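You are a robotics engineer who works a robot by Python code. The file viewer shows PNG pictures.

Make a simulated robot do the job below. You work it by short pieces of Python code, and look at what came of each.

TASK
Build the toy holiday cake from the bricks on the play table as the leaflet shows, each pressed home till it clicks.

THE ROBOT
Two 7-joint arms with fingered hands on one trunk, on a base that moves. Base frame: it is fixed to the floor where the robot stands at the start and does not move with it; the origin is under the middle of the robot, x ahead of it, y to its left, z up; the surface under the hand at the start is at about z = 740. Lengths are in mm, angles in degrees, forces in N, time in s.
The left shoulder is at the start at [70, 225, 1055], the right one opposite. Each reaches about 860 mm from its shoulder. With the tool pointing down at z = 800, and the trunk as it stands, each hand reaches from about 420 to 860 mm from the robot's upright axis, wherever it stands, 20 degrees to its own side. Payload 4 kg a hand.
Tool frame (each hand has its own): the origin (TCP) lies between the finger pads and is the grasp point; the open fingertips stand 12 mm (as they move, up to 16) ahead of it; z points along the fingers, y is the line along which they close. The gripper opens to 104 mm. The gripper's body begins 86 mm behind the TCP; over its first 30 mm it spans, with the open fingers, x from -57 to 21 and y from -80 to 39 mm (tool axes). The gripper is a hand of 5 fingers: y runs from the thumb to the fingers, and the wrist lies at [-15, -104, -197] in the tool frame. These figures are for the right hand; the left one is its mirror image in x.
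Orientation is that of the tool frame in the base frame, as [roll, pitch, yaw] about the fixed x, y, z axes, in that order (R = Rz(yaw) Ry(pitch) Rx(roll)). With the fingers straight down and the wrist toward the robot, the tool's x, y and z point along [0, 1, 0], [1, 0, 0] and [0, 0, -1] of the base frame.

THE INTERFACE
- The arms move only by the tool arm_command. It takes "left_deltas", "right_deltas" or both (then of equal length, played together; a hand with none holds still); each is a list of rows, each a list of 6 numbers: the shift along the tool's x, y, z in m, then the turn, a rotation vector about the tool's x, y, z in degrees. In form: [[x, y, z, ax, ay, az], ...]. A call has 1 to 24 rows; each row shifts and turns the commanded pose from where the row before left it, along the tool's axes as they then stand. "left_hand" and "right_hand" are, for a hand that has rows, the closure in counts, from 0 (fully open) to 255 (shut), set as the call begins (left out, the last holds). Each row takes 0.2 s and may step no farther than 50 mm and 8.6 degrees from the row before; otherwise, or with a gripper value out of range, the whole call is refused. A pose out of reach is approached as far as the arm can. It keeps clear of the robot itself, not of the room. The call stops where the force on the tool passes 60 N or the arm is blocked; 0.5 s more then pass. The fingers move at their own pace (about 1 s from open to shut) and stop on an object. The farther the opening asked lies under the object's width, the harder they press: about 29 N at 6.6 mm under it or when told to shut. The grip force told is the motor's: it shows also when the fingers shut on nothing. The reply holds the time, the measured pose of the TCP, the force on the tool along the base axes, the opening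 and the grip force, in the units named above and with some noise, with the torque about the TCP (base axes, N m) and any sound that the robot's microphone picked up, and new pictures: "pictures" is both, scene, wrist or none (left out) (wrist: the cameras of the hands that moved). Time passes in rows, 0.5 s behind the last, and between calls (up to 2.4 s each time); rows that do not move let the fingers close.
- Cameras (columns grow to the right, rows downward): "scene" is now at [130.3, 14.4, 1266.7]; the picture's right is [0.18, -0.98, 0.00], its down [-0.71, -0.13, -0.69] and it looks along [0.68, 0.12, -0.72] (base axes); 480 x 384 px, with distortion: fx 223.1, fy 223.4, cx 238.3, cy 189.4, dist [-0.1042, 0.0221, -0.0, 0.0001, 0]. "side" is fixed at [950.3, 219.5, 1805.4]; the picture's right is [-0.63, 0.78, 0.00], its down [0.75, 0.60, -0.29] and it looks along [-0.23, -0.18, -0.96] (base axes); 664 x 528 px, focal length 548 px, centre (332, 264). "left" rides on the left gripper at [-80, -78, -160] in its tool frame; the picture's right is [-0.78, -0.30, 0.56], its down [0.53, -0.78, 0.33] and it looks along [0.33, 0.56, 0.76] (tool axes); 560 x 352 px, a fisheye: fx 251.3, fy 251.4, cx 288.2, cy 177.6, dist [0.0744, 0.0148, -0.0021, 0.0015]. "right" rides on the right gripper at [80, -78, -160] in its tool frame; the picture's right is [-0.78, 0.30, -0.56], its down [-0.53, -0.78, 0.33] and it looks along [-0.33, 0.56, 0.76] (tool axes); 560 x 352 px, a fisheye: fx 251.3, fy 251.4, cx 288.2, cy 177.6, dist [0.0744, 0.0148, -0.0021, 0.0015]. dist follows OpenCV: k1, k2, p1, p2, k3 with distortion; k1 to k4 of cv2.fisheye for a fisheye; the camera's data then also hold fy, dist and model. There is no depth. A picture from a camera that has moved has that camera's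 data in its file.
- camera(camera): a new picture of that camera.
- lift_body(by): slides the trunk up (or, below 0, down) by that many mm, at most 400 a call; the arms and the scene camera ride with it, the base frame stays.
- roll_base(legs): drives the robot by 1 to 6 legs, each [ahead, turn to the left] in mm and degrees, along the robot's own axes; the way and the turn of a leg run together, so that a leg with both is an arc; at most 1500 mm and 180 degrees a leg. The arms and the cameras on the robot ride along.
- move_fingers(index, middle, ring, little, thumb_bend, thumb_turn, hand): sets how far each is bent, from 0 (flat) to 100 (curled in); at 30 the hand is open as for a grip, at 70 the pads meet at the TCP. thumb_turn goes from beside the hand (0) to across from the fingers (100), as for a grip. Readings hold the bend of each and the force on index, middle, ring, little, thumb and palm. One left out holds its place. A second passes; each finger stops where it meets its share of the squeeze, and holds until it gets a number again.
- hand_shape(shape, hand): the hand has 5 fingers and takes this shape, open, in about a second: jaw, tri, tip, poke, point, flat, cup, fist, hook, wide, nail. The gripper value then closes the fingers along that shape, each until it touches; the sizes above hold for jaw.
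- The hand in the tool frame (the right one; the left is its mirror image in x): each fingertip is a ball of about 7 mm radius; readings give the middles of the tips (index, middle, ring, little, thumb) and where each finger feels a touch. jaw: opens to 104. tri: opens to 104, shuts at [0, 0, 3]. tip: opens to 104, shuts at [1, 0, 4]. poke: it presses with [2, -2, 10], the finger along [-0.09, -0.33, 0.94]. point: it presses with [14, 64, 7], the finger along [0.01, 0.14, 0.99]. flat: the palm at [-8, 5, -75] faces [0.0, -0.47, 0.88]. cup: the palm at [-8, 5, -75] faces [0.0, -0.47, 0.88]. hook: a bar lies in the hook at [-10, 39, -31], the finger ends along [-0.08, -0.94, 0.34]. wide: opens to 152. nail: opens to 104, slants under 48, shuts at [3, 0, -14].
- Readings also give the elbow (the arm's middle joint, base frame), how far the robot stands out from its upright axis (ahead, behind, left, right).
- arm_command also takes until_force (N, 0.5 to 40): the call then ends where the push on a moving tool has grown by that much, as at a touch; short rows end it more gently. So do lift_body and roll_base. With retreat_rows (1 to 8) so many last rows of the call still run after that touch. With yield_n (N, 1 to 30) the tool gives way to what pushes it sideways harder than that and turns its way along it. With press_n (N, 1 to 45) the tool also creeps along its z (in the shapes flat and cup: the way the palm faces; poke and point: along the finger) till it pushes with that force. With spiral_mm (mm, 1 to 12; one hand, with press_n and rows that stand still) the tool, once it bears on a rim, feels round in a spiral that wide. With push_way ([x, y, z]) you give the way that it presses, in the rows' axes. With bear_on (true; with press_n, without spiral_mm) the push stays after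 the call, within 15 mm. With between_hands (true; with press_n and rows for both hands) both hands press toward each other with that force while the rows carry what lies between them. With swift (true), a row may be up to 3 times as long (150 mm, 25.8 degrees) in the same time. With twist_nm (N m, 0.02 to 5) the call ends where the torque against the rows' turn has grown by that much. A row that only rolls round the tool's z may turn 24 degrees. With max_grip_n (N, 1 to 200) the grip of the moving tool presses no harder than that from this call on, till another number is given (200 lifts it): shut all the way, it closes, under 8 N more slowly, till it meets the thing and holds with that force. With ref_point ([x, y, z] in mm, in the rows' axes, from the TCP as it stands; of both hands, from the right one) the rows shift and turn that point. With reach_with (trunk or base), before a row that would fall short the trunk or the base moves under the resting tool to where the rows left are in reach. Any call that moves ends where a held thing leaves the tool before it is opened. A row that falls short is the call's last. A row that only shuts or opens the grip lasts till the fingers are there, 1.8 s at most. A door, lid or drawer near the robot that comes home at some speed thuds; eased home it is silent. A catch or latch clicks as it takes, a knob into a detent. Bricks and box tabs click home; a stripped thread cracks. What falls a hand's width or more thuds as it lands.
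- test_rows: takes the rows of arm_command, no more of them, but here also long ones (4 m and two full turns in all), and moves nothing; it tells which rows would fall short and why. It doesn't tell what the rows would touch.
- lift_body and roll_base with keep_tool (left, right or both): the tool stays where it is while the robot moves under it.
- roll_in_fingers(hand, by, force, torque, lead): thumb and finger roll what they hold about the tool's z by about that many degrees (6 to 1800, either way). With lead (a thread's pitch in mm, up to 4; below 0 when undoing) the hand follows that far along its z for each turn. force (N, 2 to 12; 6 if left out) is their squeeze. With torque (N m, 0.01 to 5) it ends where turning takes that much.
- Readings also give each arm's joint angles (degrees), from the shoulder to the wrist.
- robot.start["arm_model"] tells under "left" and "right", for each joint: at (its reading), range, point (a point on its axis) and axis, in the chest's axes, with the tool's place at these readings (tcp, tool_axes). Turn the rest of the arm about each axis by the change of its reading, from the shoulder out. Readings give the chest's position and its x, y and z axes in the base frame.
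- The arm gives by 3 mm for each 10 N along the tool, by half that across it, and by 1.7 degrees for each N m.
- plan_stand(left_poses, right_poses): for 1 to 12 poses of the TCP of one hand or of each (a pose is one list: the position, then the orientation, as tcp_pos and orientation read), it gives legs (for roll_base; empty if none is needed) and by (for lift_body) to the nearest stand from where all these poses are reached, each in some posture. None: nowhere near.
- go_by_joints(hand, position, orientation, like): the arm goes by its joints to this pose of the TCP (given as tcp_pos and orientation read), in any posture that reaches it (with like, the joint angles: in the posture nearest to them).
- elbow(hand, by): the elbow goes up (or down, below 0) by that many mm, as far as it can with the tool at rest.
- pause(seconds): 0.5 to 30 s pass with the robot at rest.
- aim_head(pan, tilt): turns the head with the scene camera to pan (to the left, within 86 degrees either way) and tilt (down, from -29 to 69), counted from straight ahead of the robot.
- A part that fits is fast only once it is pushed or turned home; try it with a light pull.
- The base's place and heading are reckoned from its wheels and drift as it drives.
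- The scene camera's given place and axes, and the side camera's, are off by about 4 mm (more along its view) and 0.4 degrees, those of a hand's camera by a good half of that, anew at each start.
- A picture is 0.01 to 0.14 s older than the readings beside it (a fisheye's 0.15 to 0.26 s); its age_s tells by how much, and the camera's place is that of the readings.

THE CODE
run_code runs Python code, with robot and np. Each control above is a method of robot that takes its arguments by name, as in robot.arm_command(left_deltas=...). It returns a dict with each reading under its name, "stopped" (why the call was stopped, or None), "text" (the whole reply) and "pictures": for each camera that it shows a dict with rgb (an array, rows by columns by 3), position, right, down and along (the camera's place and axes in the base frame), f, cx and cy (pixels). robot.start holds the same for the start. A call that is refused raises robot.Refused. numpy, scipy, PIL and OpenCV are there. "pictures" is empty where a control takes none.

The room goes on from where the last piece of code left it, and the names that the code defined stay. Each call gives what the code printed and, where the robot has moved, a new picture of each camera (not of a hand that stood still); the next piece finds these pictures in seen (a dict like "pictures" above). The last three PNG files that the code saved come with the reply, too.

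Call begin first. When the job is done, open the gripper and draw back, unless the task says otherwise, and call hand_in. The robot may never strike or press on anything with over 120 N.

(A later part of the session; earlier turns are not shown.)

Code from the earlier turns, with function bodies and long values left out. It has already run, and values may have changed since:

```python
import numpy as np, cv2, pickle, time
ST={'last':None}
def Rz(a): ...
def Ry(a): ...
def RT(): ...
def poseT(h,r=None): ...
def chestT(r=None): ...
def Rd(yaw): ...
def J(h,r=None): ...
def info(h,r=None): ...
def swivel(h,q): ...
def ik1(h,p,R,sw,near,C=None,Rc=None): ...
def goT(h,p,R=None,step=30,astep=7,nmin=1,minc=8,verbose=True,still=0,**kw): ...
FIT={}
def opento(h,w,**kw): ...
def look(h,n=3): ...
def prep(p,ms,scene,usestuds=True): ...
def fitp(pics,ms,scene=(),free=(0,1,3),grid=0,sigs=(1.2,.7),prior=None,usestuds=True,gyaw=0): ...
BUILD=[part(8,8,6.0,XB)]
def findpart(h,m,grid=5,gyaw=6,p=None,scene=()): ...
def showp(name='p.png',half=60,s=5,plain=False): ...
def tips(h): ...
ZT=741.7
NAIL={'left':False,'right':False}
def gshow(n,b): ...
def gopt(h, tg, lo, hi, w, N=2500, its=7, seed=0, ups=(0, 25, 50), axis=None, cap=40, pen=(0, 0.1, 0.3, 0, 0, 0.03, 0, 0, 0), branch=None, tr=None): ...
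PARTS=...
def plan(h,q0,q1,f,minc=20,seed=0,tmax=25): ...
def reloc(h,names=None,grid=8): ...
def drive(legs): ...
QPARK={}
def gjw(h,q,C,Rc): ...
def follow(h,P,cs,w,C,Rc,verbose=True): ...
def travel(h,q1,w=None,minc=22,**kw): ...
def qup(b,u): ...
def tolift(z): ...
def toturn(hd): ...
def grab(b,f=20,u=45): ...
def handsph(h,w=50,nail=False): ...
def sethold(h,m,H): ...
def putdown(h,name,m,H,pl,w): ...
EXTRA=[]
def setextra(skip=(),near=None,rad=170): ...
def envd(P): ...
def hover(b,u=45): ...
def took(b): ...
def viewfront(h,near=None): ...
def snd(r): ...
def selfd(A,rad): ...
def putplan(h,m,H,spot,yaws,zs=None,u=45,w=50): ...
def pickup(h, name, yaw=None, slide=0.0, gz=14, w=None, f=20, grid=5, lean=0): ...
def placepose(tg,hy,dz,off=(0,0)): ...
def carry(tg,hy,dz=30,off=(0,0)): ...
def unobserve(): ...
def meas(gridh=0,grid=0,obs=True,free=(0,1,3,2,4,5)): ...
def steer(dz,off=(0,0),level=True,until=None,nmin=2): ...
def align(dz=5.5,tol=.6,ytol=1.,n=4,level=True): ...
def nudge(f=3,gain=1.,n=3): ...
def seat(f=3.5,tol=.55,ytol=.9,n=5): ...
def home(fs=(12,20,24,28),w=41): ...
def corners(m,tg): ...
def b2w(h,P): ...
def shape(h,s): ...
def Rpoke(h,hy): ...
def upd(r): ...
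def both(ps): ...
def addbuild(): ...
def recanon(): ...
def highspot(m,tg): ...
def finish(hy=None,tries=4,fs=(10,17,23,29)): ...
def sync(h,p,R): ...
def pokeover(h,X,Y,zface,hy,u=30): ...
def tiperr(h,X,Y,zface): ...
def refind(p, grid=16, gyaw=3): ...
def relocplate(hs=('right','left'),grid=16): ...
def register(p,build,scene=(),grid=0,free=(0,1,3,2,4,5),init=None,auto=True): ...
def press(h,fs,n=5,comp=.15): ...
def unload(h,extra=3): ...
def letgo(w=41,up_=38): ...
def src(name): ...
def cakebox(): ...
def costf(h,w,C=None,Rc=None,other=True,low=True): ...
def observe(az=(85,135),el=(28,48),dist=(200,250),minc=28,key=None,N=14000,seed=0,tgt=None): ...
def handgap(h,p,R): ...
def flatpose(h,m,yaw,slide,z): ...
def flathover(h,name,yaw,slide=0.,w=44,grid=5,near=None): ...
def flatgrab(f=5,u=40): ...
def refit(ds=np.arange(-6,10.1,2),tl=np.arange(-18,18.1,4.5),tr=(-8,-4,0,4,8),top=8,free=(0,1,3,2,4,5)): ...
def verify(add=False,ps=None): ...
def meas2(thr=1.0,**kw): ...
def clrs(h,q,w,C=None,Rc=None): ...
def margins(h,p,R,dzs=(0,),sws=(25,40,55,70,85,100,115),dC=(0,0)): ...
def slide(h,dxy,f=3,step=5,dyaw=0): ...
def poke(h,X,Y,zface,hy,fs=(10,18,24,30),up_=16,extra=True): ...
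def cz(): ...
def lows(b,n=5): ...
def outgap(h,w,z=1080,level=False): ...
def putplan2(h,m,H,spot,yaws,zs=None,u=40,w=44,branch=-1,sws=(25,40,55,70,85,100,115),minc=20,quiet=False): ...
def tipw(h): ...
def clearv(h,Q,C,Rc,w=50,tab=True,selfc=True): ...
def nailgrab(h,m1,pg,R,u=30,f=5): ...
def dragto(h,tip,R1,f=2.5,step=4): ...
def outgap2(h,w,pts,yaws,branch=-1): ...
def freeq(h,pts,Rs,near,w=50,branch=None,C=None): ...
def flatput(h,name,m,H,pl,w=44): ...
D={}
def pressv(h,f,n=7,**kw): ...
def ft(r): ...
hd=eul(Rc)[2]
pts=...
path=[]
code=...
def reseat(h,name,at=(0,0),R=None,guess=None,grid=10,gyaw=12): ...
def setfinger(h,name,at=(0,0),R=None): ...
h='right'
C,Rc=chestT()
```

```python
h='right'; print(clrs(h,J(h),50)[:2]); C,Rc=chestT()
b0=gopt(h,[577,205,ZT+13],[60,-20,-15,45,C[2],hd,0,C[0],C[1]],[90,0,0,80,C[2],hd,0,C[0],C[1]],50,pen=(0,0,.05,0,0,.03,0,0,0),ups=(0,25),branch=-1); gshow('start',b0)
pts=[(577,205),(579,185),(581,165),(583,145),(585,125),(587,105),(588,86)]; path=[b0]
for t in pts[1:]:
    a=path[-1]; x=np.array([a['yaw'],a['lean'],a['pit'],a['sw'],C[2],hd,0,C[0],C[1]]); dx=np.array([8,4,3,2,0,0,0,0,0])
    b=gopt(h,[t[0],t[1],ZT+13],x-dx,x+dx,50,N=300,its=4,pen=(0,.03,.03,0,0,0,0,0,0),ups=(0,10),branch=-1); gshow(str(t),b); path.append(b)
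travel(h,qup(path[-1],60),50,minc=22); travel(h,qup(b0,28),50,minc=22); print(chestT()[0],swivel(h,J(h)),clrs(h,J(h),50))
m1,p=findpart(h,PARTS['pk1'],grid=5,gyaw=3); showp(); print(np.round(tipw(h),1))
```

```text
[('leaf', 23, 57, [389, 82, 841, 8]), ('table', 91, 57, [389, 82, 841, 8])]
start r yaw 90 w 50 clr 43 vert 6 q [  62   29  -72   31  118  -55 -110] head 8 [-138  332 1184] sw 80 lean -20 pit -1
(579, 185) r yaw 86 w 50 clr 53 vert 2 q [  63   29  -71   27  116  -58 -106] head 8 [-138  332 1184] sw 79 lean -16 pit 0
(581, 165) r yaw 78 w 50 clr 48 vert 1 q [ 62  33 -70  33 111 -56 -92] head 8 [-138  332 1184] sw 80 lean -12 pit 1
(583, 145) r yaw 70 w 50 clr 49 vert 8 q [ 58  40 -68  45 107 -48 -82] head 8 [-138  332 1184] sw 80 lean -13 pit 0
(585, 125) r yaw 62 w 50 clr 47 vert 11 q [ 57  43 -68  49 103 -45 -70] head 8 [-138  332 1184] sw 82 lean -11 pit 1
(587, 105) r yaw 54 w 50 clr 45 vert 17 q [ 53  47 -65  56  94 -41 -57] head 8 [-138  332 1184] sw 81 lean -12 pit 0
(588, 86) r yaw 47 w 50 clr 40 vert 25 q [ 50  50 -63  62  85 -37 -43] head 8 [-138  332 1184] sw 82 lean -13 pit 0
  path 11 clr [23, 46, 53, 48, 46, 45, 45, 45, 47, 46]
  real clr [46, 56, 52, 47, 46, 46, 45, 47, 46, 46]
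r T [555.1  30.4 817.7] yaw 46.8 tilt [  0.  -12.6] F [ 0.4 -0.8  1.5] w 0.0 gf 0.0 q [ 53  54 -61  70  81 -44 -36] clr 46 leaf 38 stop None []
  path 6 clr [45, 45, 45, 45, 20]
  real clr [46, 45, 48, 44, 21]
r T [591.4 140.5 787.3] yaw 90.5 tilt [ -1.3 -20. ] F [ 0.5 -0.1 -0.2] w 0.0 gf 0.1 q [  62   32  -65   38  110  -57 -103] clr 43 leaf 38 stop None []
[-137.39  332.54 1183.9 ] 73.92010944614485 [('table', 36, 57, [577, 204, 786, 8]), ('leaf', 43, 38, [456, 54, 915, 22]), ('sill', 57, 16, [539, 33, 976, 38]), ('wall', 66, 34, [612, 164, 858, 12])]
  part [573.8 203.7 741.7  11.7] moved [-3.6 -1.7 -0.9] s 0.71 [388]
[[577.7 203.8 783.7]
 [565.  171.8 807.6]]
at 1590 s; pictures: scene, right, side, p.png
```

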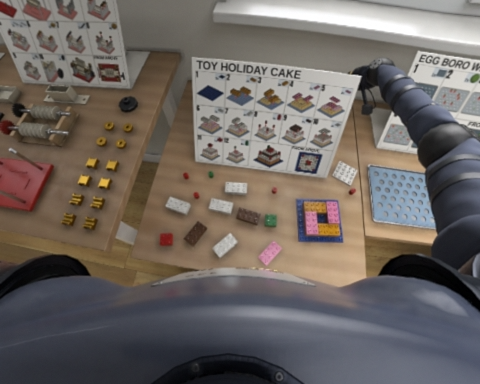

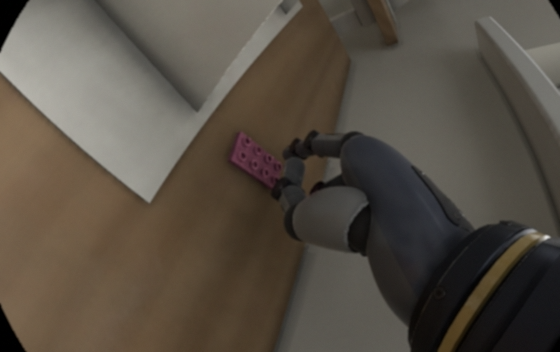

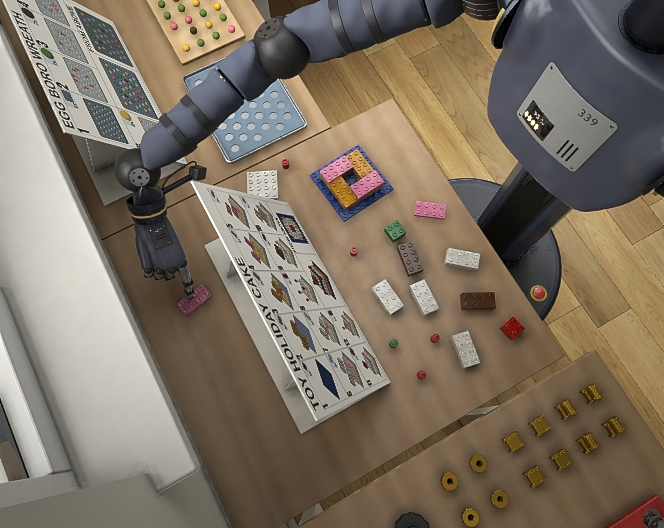

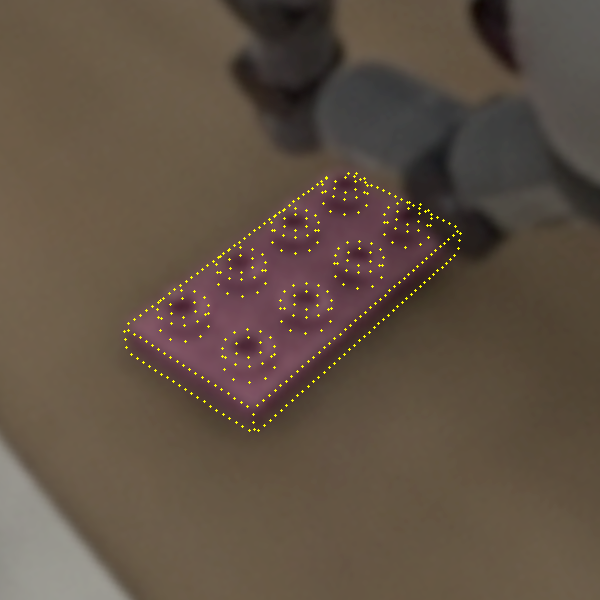

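```python
PARTS['pk1']=m1; setfinger(h,'pk1',(0,0),b0['R'])
for t,b in list(zip(pts,path))[1:5]: dragto(h,t,b['R'],f=3)
m1=reseat(h,'pk1',gyaw=24,grid=7.5)
```

```text
pressv 3.5 tips [[571.8, 205.0, 14.3], [559.6, 173.1, 38.4]] F [ 0.2 -0.7  2.5] [3.1, 0.1, 0.0, 0.1, 0.1, 0.1] w 95.8 
  tip [580.2 185.2 751.9] F [0.6 0.2 2.7] q [  62.   28.  -63.   26.  109.  -59. -106.] sw 72 cz 1184 [('egg', 52), ('leaf', 53)] 
  tip [580.  164.9 752.1] F [0.5 1.4 3.2] q [ 61.  32. -65.  32. 107. -57. -92.] sw 75 cz 1184 [('egg', 47), ('leaf', 51)] 
  tip [583.5 142.7 753.4] F [-0.2  1.2  2.4] q [ 57.  39. -65.  45. 105. -49. -82.] sw 78 cz 1184 [('egg', 48), ('leaf', 50)] 
  tip [584.7 126.7 752.5] F [-1.6 -0.3  3.7] q [ 56.  43. -66.  49. 102. -45. -70.] sw 81 cz 1184 [('leaf', 45), ('egg', 48)] 
  part [583.4 126.3 741.7  -3.3] moved [ -2.1   0.7 -14.9] s 0.76 [317]
at 1604 s; pictures: scene, right, side, p.png
```

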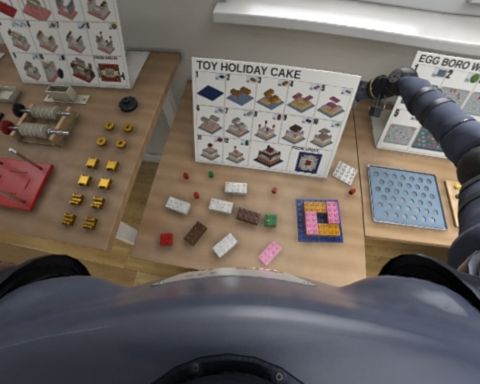

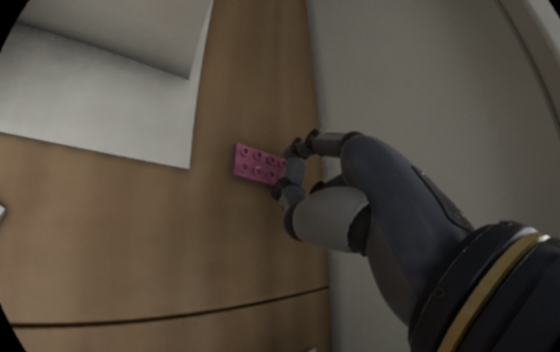

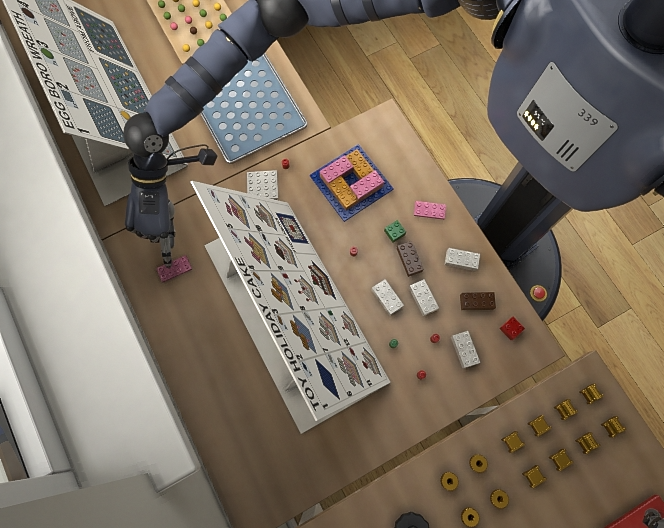

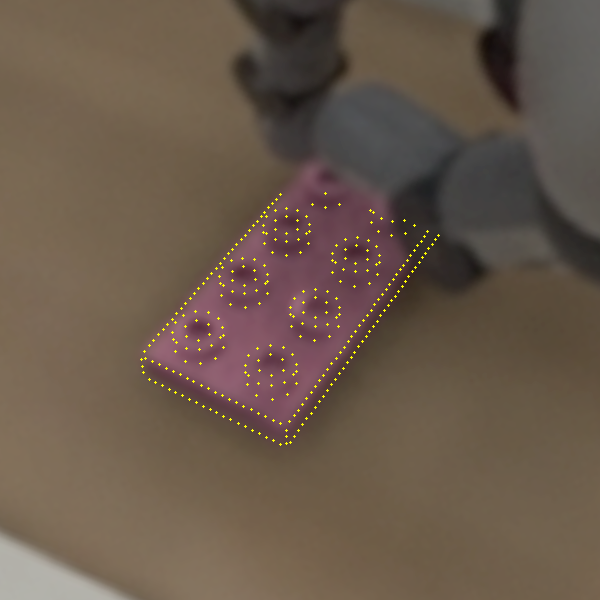

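```python
setfinger(h,'pk1',(16,0),path[4]['R']); t=tipw(h)[0]; dragto(h,[t[0]-2,t[1]-17],path[4]['R'],f=3)
m1=reseat(h,'pk1',guess=tipw(h)[0][:2]+[-15,7],gyaw=30,grid=6)
setfinger(h,'pk1',(0,0),path[5]['R']); dragto(h,[585,102],path[5]['R'],f=3); dragto(h,[585,86],path[6]['R'],f=3)
m1=reseat(h,'pk1',gyaw=15,grid=6)
C,Rc=chestT(); NAIL[h]=True; yw=m1['x'][3]+90
for zr in ((C[2],C[2]),(1100,1300)):
    b=gopt(h,[m1['x'][0],m1['x'][1],ZT+6.5],[yw-4,-8,-.5,50,zr[0],hd,0,C[0],C[1]],[yw+4,8,.5,100,zr[1],hd,0,C[0],C[1]],44,pen=(0,.3,.3,0,0,0,0,0,0),ups=(0,25,45),branch=-1); gshow('nail',b); lows(b); D[zr[1]]=b
NAIL[h]='point'
```

```text
pressv 3.5 tips [[600.8, 124.8, 14.8], [578.6, 101.8, 40.3]] F [ 0.1 -0.3  2.7] [2.9, 0.1, 0.0, 0.0, 0.0, 0.0] w 0.0 
  tip [599.5 112.  752.6] F [-0.6  0.2  2.3] q [ 57.  38. -62.  39. 103. -50. -78.] sw 76 cz 1184 [('egg', 25), ('wall', 56)] 
  part [583.  111.7 741.7  -4.7] moved [-1.5 -7.3 -1.5] s 0.84 [391]
   pressv 3.5 tips [[583.0, 111.4, 9.3], [557.4, 91.4, 35.2]] F [-0.4 -0.5  2.1] [4.1, 0.0, 0.0, 0.0, 0.0, 0.1] w 96.4 
  tip [586.  104.9 752.7] F [-1.   1.   3.5] q [ 52.  47. -64.  56.  95. -40. -58.] sw 81 cz 1184 [('egg', 45), ('leaf', 45)] 
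  tip [584.2  83.3 753.3] F [-0.7 -0.1  3.8] q [ 51.  51. -67.  63.  87. -35. -43.] sw 85 cz 1184 [('egg', 40), ('leaf', 41)] 
  part [581.6  81.5 741.7 -10.5] moved [-1.9 -1.5 -5.8] s 0.82 [327]
nail r yaw 76 w 44 clr -99 vert 16 q [-113  164  -88    7  136   75   74] head 8 [-137  334 1182] sw 95 lean 0 pit 0
   lowest [(50, 10), (58, 10), (56, 17), (57, 17), (49, 18)]
   [('table', 10, 50, [546, 59, 760, 8]), ('egg', 19, 16, [542, -17, 943, 38]), ('leaf', 64, 12, [417, 13, 995, 42]), ('sill', 68, 16, [542, -17, 943, 38])]
nail r yaw 75 w 44 clr 16 vert -6 q [ 75  38 -95  36 132 -57 -89] head 8 [-137  334 1101] sw 100 lean -8 pit 0
   lowest [(58, -2), (50, -1), (56, 5), (57, 5), (49, 7)]
   [('table', -2, 58, [588, 111, 748, 8]), ('egg', 16, 16, [545, -15, 933, 38]), ('wall', 54, 34, [624, 96, 798, 12]), ('sill', 72, 16, [545, -15, 933, 38])]
at 1624 s; pictures: scene, right, side, p.png
```

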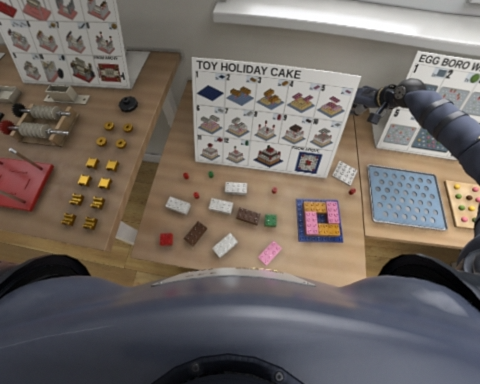

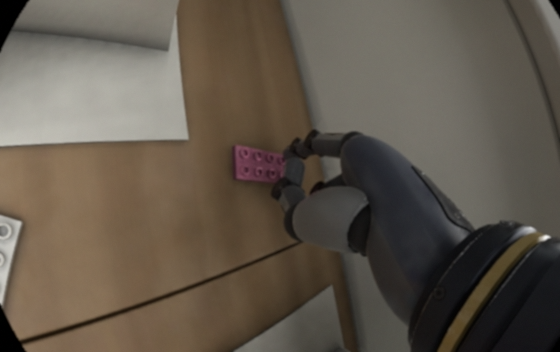

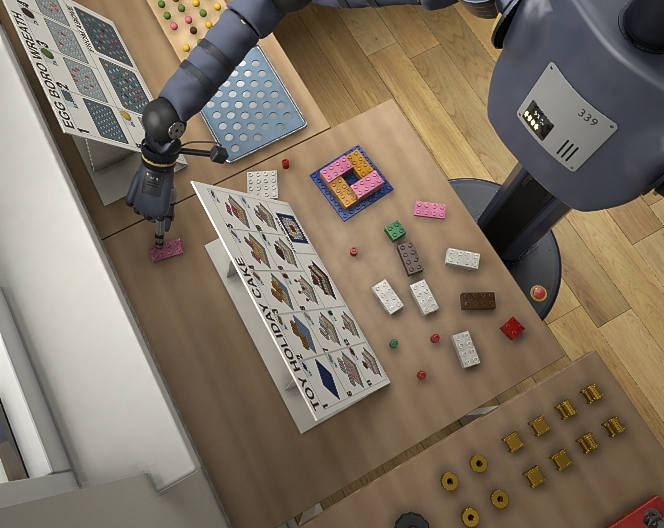

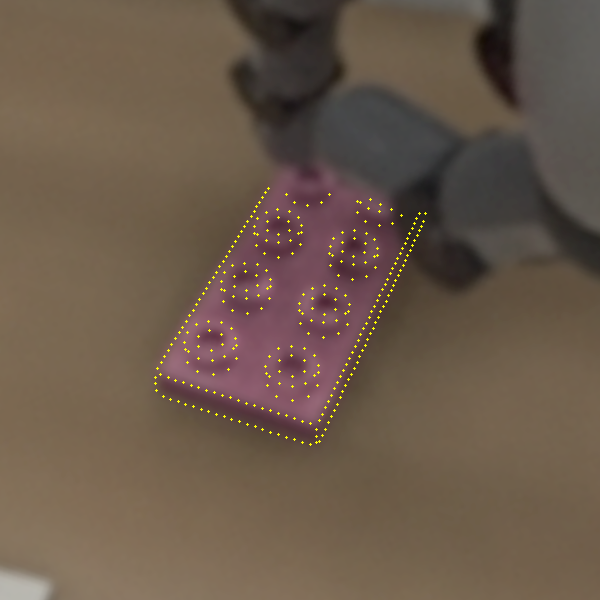

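```python
C,Rc=chestT(); R0=path[6]['R']
for dy in (-8,-16,-25):
    R1=Rz(dy)@R0; q,mg=ik1(h,np.array([584,86,ZT+12])-R1@tips(h)[0],R1,swivel(h,J(h)),J(h)); print(dy,round(mg),np.round(q),[k[:2] for k in clrs(h,q,50)])
setfinger(h,'pk1',(0,0),R0)
for dy,t in ((-9,(583,84)),(-17,(585,86)),(-25,(587,88))): dragto(h,t,Rz(dy)@R0,f=3,step=.6)
m1=reseat(h,'pk1',gyaw=24,grid=6)
C,Rc=chestT(); NAIL[h]=True; yw=m1['x'][3]+90
for zr in ((C[2],C[2]),(1100,1300)):
    b=gopt(h,[m1['x'][0],m1['x'][1],ZT+6.5],[yw-4,-8,-.5,50,zr[0],hd,0,C[0],C[1]],[yw+4,8,.5,100,zr[1],hd,0,C[0],C[1]],44,pen=(0,.3,.3,0,0,0,0,0,0),ups=(0,25,45),branch=-1); gshow('nail',b); lows(b); D[zr[1]]=b
NAIL[h]='point'
```

```text
-8 68 [ 49.  52. -66.  70.  70. -34. -20.] [('table', 6), ('leaf', 15), ('egg', 53), ('strutR', 96)]
-16 70 [ 49.  53. -66.  74.  56. -36.   0.] [('leaf', -10), ('table', 6), ('egg', 66), ('strutR', 71)]
-25 66 [ 49.  52. -68.  78.  43. -41.  20.] [('leaf', -23), ('table', 6), ('strutR', 43), ('egg', 78)]
   pressv 3.5 tips [[583.1, 84.8, 10.4], [554.5, 69.2, 35.8]] F [-0.6 -0.5  2.4] [3.8, 0.1, 0.0, 0.1, 0.0, 0.0] w 95.6 
Traceback (most recent call last):
  File "code187", line 5, in <module>
    for dy,t in ((-9,(583,84)),(-17,(585,86)),(-25,(587,88))): dragto(h,t,Rz(dy)@R0,f=3,step=.6)
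                                                               ~~~~~~^^^^^^^^^^^^^^^^^^^^^^^^^^^
RuntimeError: drag tight ('leaf', 14, 38, [403, 76, 901, 22]) 68.05352963876311
at 1629 s; pictures: scene, right, side
```

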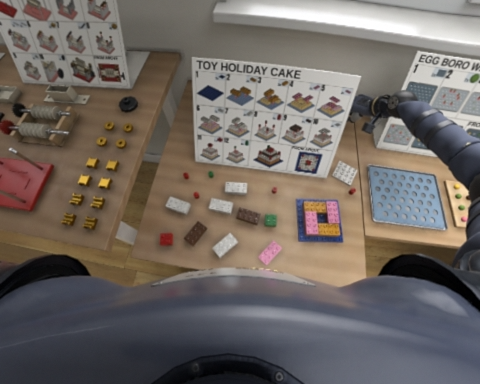

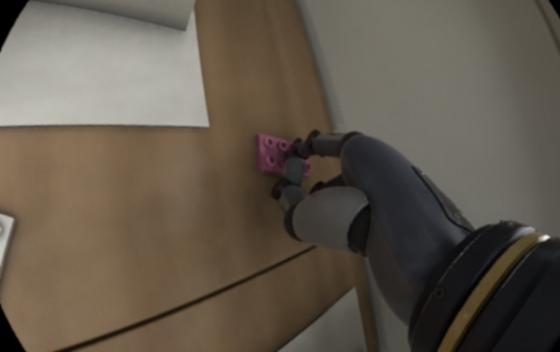

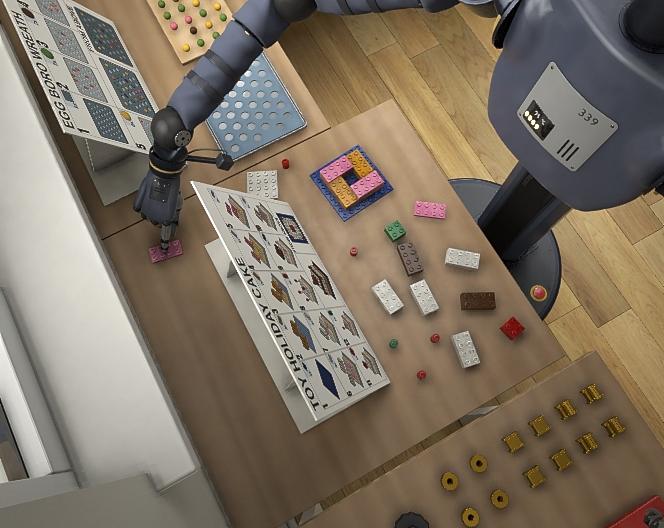

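```python
m1=reseat(h,'pk1',gyaw=6,grid=4); C,Rc=chestT(); R=R0
def loc(m,x,y,z): return np.r_[m['x'][:2]+(Rz(m['x'][3])@[x,y,0])[:2],ZT+z]
a,e=loc(m1,-24,-28,9),loc(m1,-24,-8,9)
for t in (a+[0,0,25],a,e):
    q,mg=ik1(h,t-R@tips(h)[0],R,swivel(h,J(h)),J(h)); print(np.round(t),round(mg),[k[:2] for k in clrs(h,q,50)])
tl=tips(h)[0]
goT(h,a+[0,0,25]-R@tl,R,step=8,minc=20,verbose=False); r=goT(h,a-[0,0,4]-R@tl,R,step=2,minc=20,until_force=1.5); print(np.round(tipw(h)[0]-[0,0,ZT],1))
p=poseT(h)[0]+[0,0,.8 if r['stopped'] else 1.5]; goT(h,p+(e-a),R,step=2,minc=20,until_force=3); goT(h,poseT(h)[0]-(e-a)*.2,R,verbose=False); goT(h,poseT(h)[0]+[0,0,32],R,step=8,verbose=False)
m1,p=findpart(h,dict(m1,x=m1['x']+[0,6,0,-15,0,0]),grid=6,gyaw=15); showp(); PARTS['pk1']=m1
```

```text
part [581.8  85.4 741.7 -10.3] moved [0.1 1.7 0.2] s 0.8 [328]
[553.  62. 776.] 71 [('table', 28), ('egg', 37), ('leaf', 72), ('wall', 119)]
[553.  62. 751.] 68 [('table', 3), ('egg', 31), ('leaf', 68), ('wall', 119)]
[557.  82. 751.] 69 [('table', 3), ('egg', 46), ('leaf', 48), ('wall', 116)]
r T [520.7   5.8 750. ] yaw 47.1 tilt [ -0.  -13.3] F [0.8 0.4 0.7] w 95.6 gf 0.1 q [ 46  57 -64  70  86 -33 -42] clr 30 egg 26 stop None []
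[553.2  61.1   4.9]
r T [523.9  28.1 750.8] yaw 47.0 tilt [  0.  -12.4] F [ 0.1  0.4 -0.3] w 95.6 gf 0.0 q [ 47  55 -65  70  83 -34 -38] clr 45 egg 25 stop None []
  part [584.9  94.5 741.7 -25. ] moved [3.1 3.1 0.4] s 0.87 [216]
at 1641 s; pictures: scene, right, side, p.png
```

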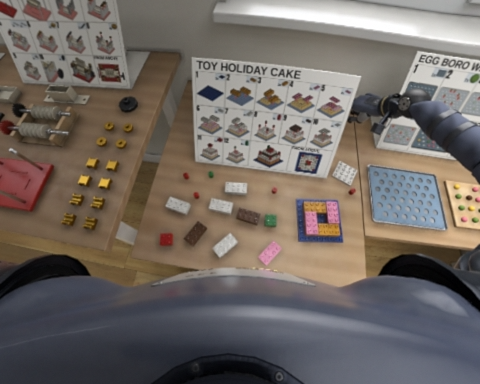

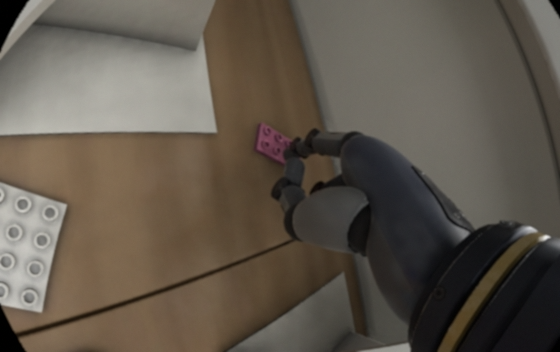

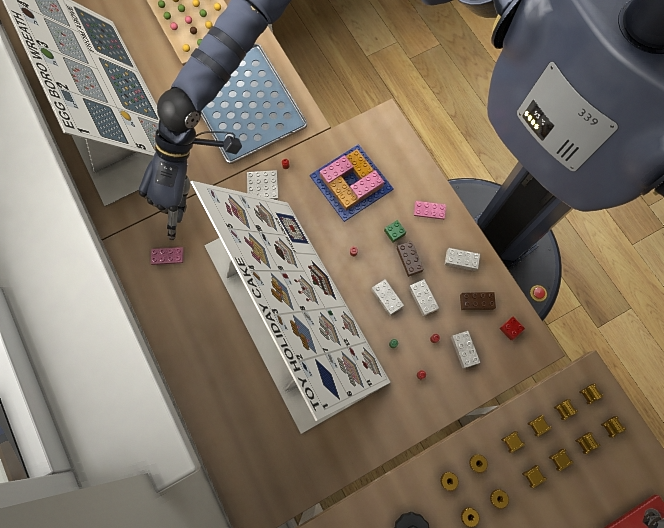

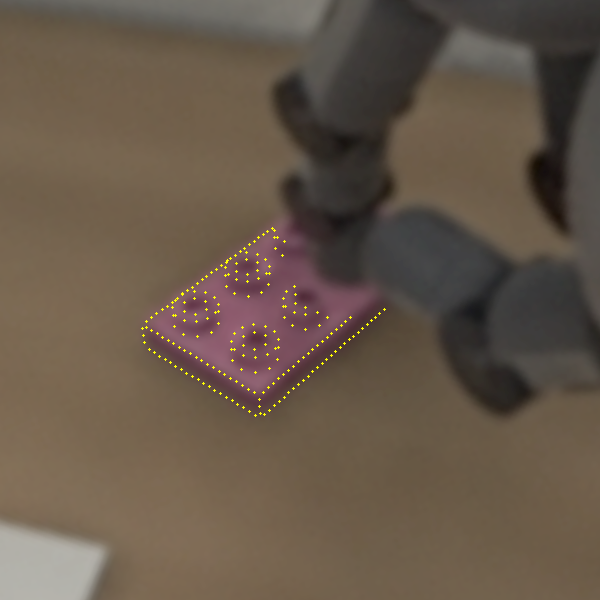

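```python
C,Rc=chestT(); NAIL[h]=True; yw=m1['x'][3]+90
for zr in ((C[2],C[2]),(1100,1300)):
    b=gopt(h,[m1['x'][0],m1['x'][1],ZT+6.5],[yw-3,-8,-.5,50,zr[0],hd,0,C[0],C[1]],[yw+3,8,.5,100,zr[1],hd,0,C[0],C[1]],44,pen=(0,.3,.3,0,0,0,0,0,0),ups=(0,25,45),branch=-1); gshow('nail',b); lows(b); D[zr[1]]=b
NAIL[h]='point'; print(swivel(h,J(h)))
```

```text
nail r yaw 68 w 44 clr 36 vert -11 q [ 64  29 -84  22 128 -51 -91] head 8 [-137  334 1183] sw 93 lean -8 pit 0
   lowest [(58, -2), (50, -1), (56, 5), (57, 5), (49, 7)]
   [('table', -2, 58, [595, 123, 748, 8]), ('egg', 36, 16, [535, 3, 932, 38]), ('leaf', 48, 38, [457, 57, 890, 22]), ('wall', 49, 34, [629, 103, 798, 12])]
nail r yaw 68 w 44 clr 37 vert -11 q [ 69  37 -88  38 124 -50 -80] head 8 [-137  334 1133] sw 95 lean -8 pit 0
   lowest [(58, -2), (50, -1), (56, 5), (57, 5), (49, 7)]
   [('table', -2, 58, [595, 123, 748, 8]), ('egg', 37, 16, [536, 3, 933, 38]), ('leaf', 48, 38, [458, 57, 890, 22]), ('wall', 49, 34, [629, 103, 798, 12])]
87.3106717535087
at 1641 s; pictures: none, as the robot has not moved
```

```python
r=upd(robot.lift_body(by=-60.,keep_tool='right')); print(r['stopped'],chestT()[0]); info(h); print(swivel(h,J(h)))
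m=PARTS['pk1']; R=Rd(m['x'][3]+92)@Ry(-7)
# go over the plate in two moves, keeping the long finger clear
goT(h,np.r_[m['x'][:2]+[-20,-25],ZT+48],Rd(58)@Ry(-10),step=10,minc=20); goT(h,np.r_[m['x'][:2],ZT+42],R,step=10,minc=20)
NAIL[h]=False; print(clrs(h,J(h),104)); shape(h,'nail'); opento(h,44); m1,p=findpart(h,m,grid=4,gyaw=3); showp(); PARTS['pk1']=m1
R=Rd(m1['x'][3]+90+1.5)@Ry(-7); pg=np.r_[m1['x'][:2],ZT+6.2]-R@tips(h).mean(0)-R[:,0]*1.5
q,mg=ik1(h,pg,R,swivel(h,J(h)),J(h)); print(np.round(pg,1),round(mg),np.round(q),clrs(h,q,44))
```

```text
None [-137.63  333.41 1126.  ]
r T [523.4  22.8 785.3] yaw 47.0 tilt [  0. -13.] F [ 0.3 -0.3 -0.1] w 95.6 gf 0.0 q [ 55  62 -65  81  81 -42 -30] clr 51 egg 26 stop None []
85.16232791849538
r T [565.2  71.  787.5] yaw 57.7 tilt [-0.1 -9.8] F [ 1.2 -0.5  0.3] w 95.6 gf 0.1 q [ 60  49 -62  64  92 -52 -50] clr 31 leaf 38 stop None []
r T [585.4  91.5 784.5] yaw 67.1 tilt [ 0.  -6.9] F [ 1.5 -0.4 -0.1] w 95.6 gf 0.0 q [ 64  39 -60  47  98 -61 -68] clr 38 leaf 38 stop None []
[('table', 31, 58, [608, 148, 781, 8]), ('leaf', 38, 38, [457, 55, 941, 22]), ('egg', 47, 16, [536, -1, 982, 38]), ('wall', 50, 34, [628, 100, 847, 12])]
  part [585.7  93.1 741.7 -25.6] moved [ 0.8 -1.4 -0.6] s 0.79 [354]
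[589.8  92.1 733.8] 35 [ 61.  34. -60.  37. 100. -58. -75.] [('table', -2, 58, [599, 121, 748, 8]), ('egg', 33, 16, [539, 0, 931, 38]), ('wall', 45, 34, [633, 99, 797, 12]), ('leaf', 50, 38, [462, 57, 891, 22])]
at 1649 s; pictures: scene, right, left, side, p.png
```

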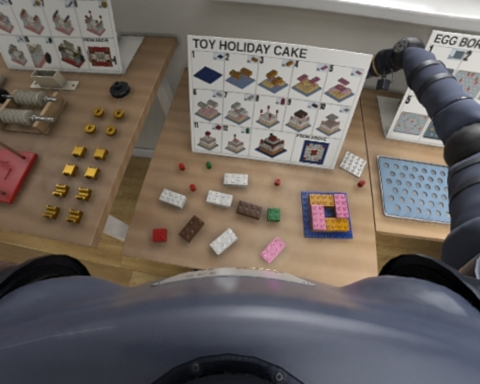

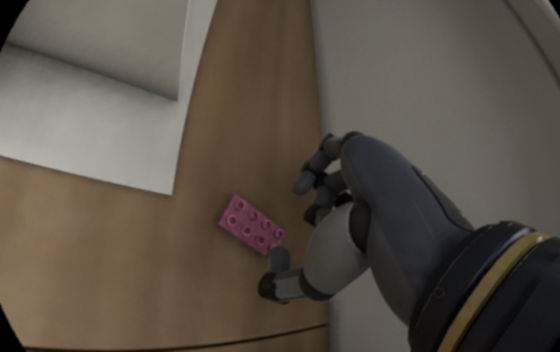

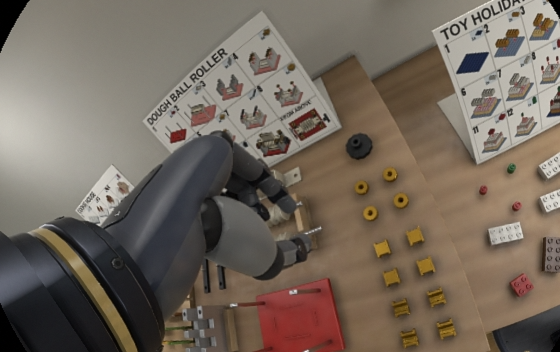

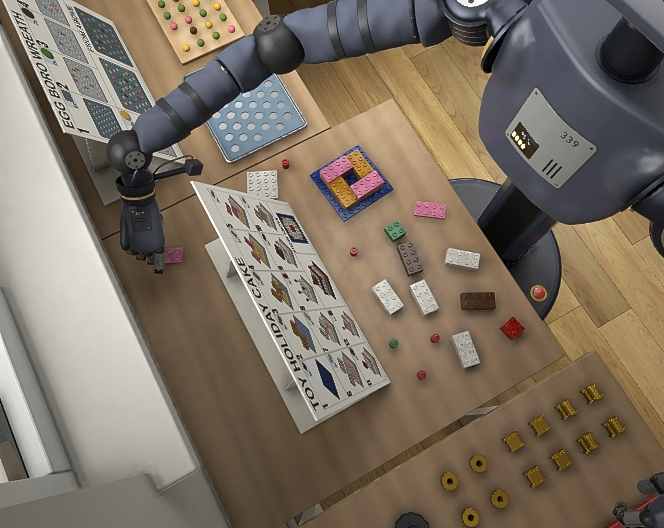

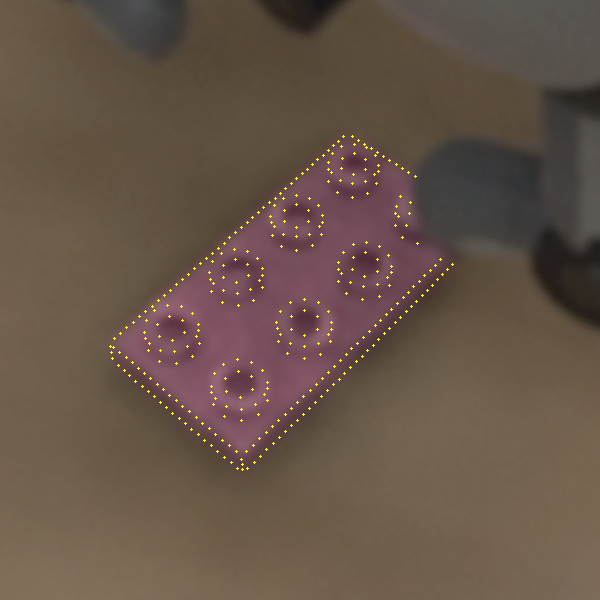

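```python
m=PARTS['pk1']; H=nailgrab(h,m,pg,R,u=48); del PARTS['pk1']
for spot in [(62,60),(58,150),(275,200)]:
    setextra([],np.r_[spot,0])
    try: putplan2(h,m,H,spot,list(range(-110,0,10)),zs=[1200,1300,1400],w=44,u=42,branch=-1)
    except Exception as e: print(spot,e)
```

```text
press 3 z 732.9 F [ 0.1 -0.1  0.3] w 44.2 
  tips [[1.0, 29.0, -14.6], [1.1, -30.5, -15.2]]
r T [591.5  91.3 734. ] yaw 65.6 tilt [ 0. -7.] F [-0.2  0.4  2.7] w 27.5 gf 5.0 q [ 61  33 -58  35  98 -58 -75] clr 32 egg 16 stop None []
  tips [[2.9, 16.9, -13.6], [1.6, -24.6, -15.2]] [7.5, 0.0, 0.0, 0.0, 6.7, 0.0]
r T [592.7  91.4 779.7] yaw 66.0 tilt [ 0.  -7.1] F [ 0.1  0.3 -0.1] w 26.4 gf 5.1 q [ 64  37 -58  43  96 -61 -69] clr 38 leaf 38 stop None []
[5.1, 0.0, 0.0, 0.0, 5.0, 0.0]
  part [584.9  93.6 784.1 -21. ] moved [-1.3  2.7  4.1] s 0.65 [233]
  H [ 7.4 -1.3 -5.2]
  put (62, 60) yaw -10 hand yaw 77 z 1400 clr 32 mg 24 [ -42.   46.  -15.   96.   92.  -26. -103.]
  put (58, 150) yaw -10 hand yaw 77 z 1400 clr 32 mg 31 [-35.  42. -28. 102.  57. -21. -69.]
(275, 200) no put pose
at 1658 s; pictures: scene, right, side, h.png
```

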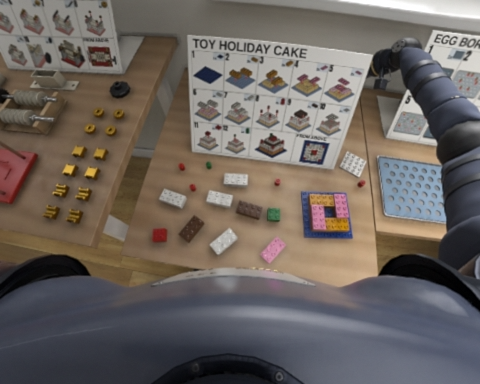

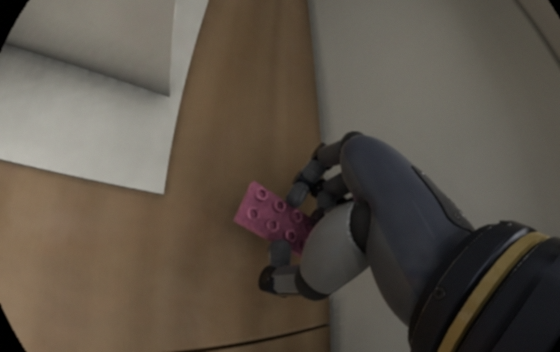

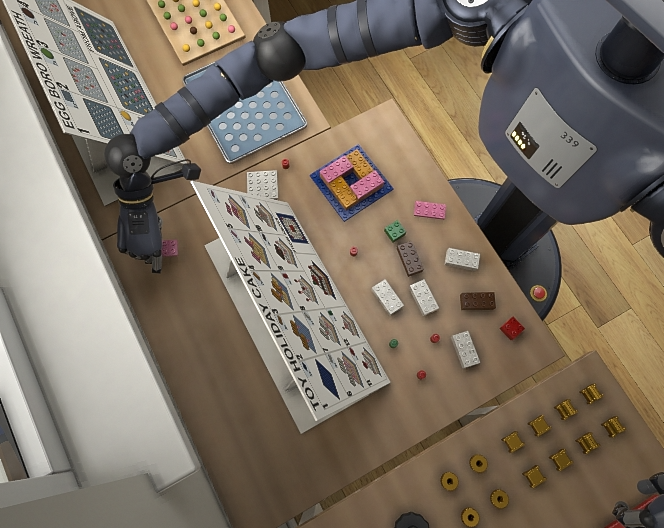

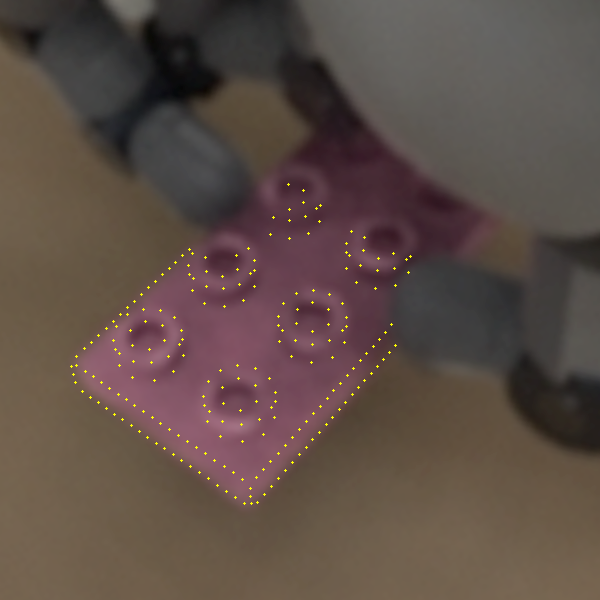

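```python
EXTRA.clear(); outgap2(h,34,[[330,30,960],[300,30,1000],[280,0,920],[350,20,900]],(30,45,60,75),branch=-1); print(ST['last']['right_finger forces'])
tolift(1400); spot=(56,140); setextra([],np.r_[spot,0]); pl=putplan2(h,m,H,spot,[-35,-30,-25,-20,-15,-10],w=44,u=44,branch=-1)
```

```text
out [300, 30, 1000] 75 [ 71.  97. -59. 118. 120. -69. -49.]
  path 10 clr [20, 46, 42, 46, 44, 43, 51, 70, 104]
  real clr [46, 45, 46, 57, 43, 50, 69, 140]
r T [ 301.4   29.3 1000. ] yaw 75.1 tilt [-0.1 -7.2] F [ 0.2 -0.3 -0.7] w 25.6 gf 3.1 q [ 67  97 -55 118 120 -68 -49] clr 141 leaf 34 stop None []
[4.6, 0.0, 0.0, 0.1, 4.7, 0.1]
  put (56, 140) yaw -10 hand yaw 77 z 1399 clr 34 mg 28 [-38.  40. -23. 102.  62. -24. -75.]
at 1669 s; pictures: scene, right, left, side
```

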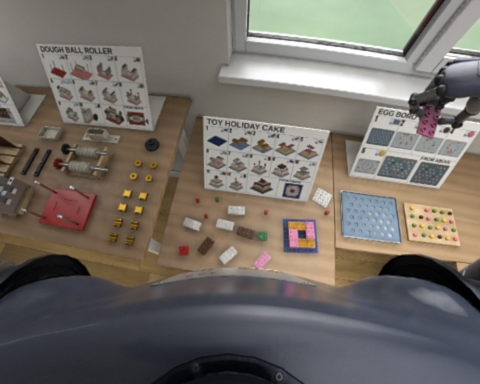

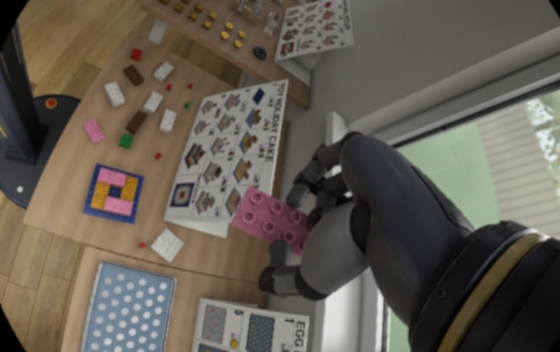

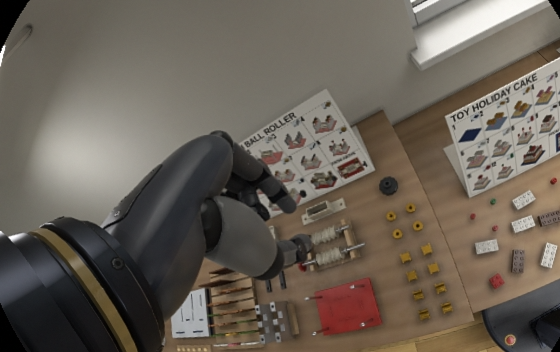

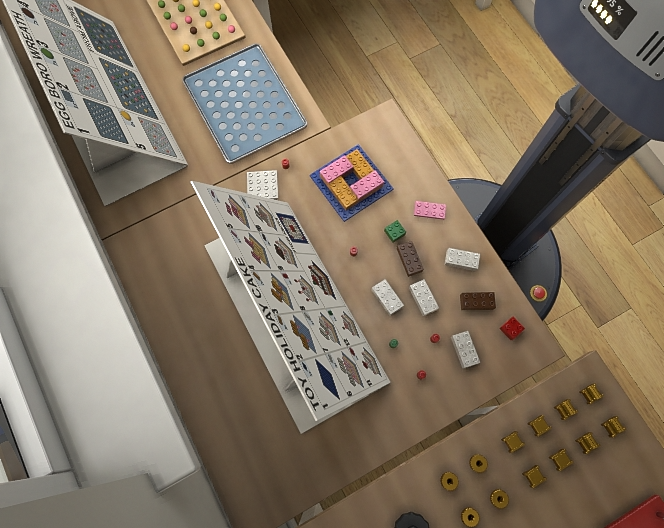

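```python
flatput('right','pk1',m,H,pl,44)
```

```text
path 18 clr [240, 236, 218, 195, 180, 172, 162, 160, 146, 124, 103, 90, 88, 65, 46, 41, 22]
  real clr [194, 160, 88, 88, 66, 45, 42, 22]
r T [ 63.7 139.5 781.3] yaw 77.0 tilt [ 0.1 -7. ] F [-0.   0.1  0.9] w 26.2 gf 3.5 q [-38  41 -22 104  60 -24 -73] clr 97 table 66 stop None []
   press 2.5 z 737.9 F [-0.2 -0.4  2.5] w 24.7 
r T [ 64.5 138.3 782.8] yaw 77.0 tilt [-0.2 -7.3] F [ 0.6 -0.3 -0.3] w 44.2 gf 0.0 q [-37  42 -25 102  62 -22 -74] clr 106 table 58 stop None []
  part [ 55.6 136.8 741.7 -11.3] moved [-0.8 -2.4 -1.1] s 0.94 [375]
at 1688 s; pictures: scene, right, side, p.png
```

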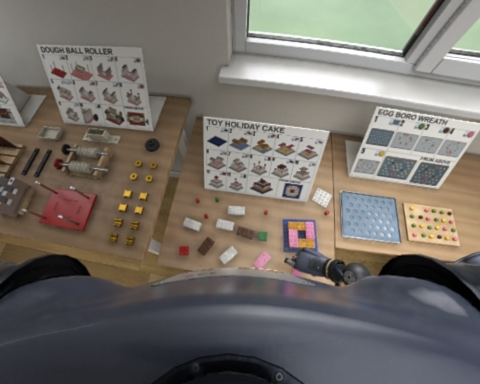

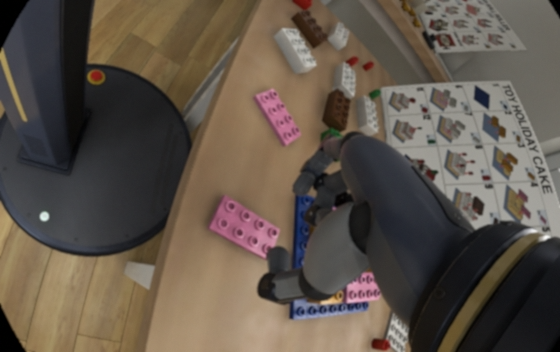

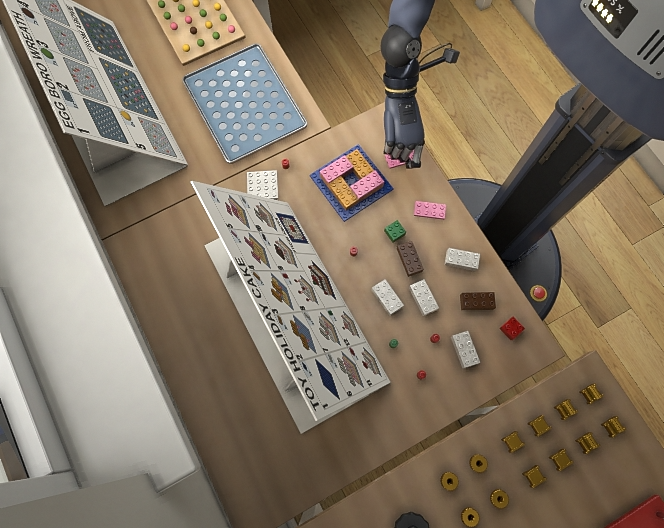

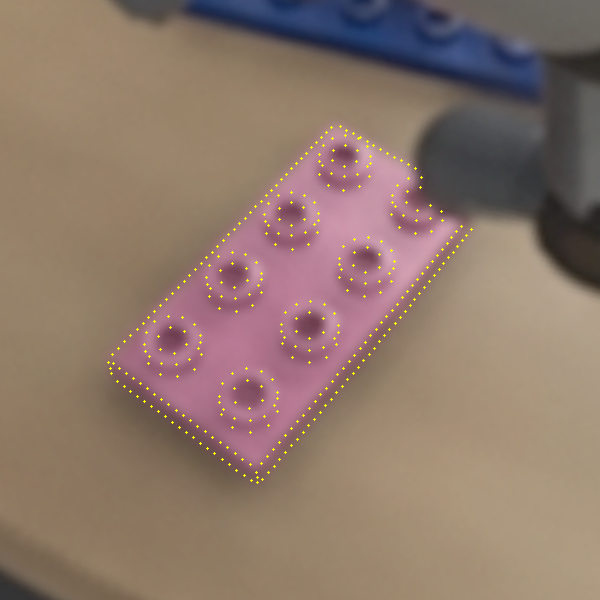

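```python
EXTRA.clear(); goT('right',poseT('right')[0]+[20,0,70],verbose=False); travel('right',QPARK['right'],44)
toturn(0.); drive([[-103.,0]]); toturn(-14.3); drive([[-90.,0]]); tolift(1195)
viewfront('left'); reloc('left'); reloc('left',grid=2)
p=look('left',2)
for k,m in PARTS.items():
    if len(prep(p,[m],BUILD)[0])>40:
        m1=fitp([p],m,BUILD,free=(0,1) if m['round'] else (0,1,3),grid=2.5); print(k,np.round(m['x'][[0,1,3]],1),np.round(FIT['v'][[0,1,3]],1),FIT['s'])
```

```text
path 10 clr [86, 106, 142, 139, 140, 168, 234, 233, 228]
  real clr [139, 230, 226]
r T [ 309.8    1.4 1440.9] yaw 7.9 tilt [-0.   0.1] F [ 0.7  0.2 -0.2] w 44.2 gf 0.1 q [ 13 101  27 116 101 -88  31] clr 444 parts 0 stop None []
  drive None [] [-138.  331. 1401.] head 0.1
  drive None [] [-241.  333. 1401.] head 0.2
  drive None [] [-240.  333. 1400.] head -14.2
  drive None [] [-328.  354. 1401.] head -14.2
  path 12 clr [227, 201, 171, 141, 113, 87, 65, 53, 52, 55, 68]
  real clr [137, 86, 61, 51, 52, 66, 86]
l T [179.4 328.4 930.5] yaw -54.9 tilt [0.2 0.2] F [-0.1  0.9  0.4] w 20.2 gf 0.1 q [ 55  44 -61 118  55 -70  24] clr 86 lkit 6 stop None []
  reloc [-3.5 -0.2 -0.1] s 1.32 11 [1906]
  chest [-323.  354. 1195.] head -14.1
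  reloc [-0.   0.2 -0. ] s 1.32 11 [1906]
  chest [-323.  354. 1195.] head -14.1
w1 [241.1 386.2  94.9] [-0.6 -0.4 -0.4] 1.23
w2 [178.5 420.   84.9] [0.1 0.1 1. ] 1.28
w3 [ 70.2 389.6 -40.3] [-0.4  1.1 -0.6] 1.66
g2 [157.5 273.7   4.2] [-0.9  0.5  0.5] 1.1
red3 [252.2 271.2   0. ] [-1.3 -0.1  0. ] 1.12
red4 [283.6  32.6   0. ] [-2.   0.6  0. ] 1.37
green1 [274.9 469.5   0. ] [ 0.2 -0.6  0. ] 1.24
wplate [346.3  49.2 -25.3] [-0.7  1.1  0.7] 1.18
br1 [158.8 338.4 -98.8] [ 1.8  0.3 -0.5] 0.97
pk2 [ 68.1 270.1 -36. ] [-0.4 -3.4 -0.7] 1.35
pk1 [ 55.6 136.8 -11.3] [ 2.4 -1.7  0.4] 1.33
at 1713 s; pictures: scene, right, left, side
```

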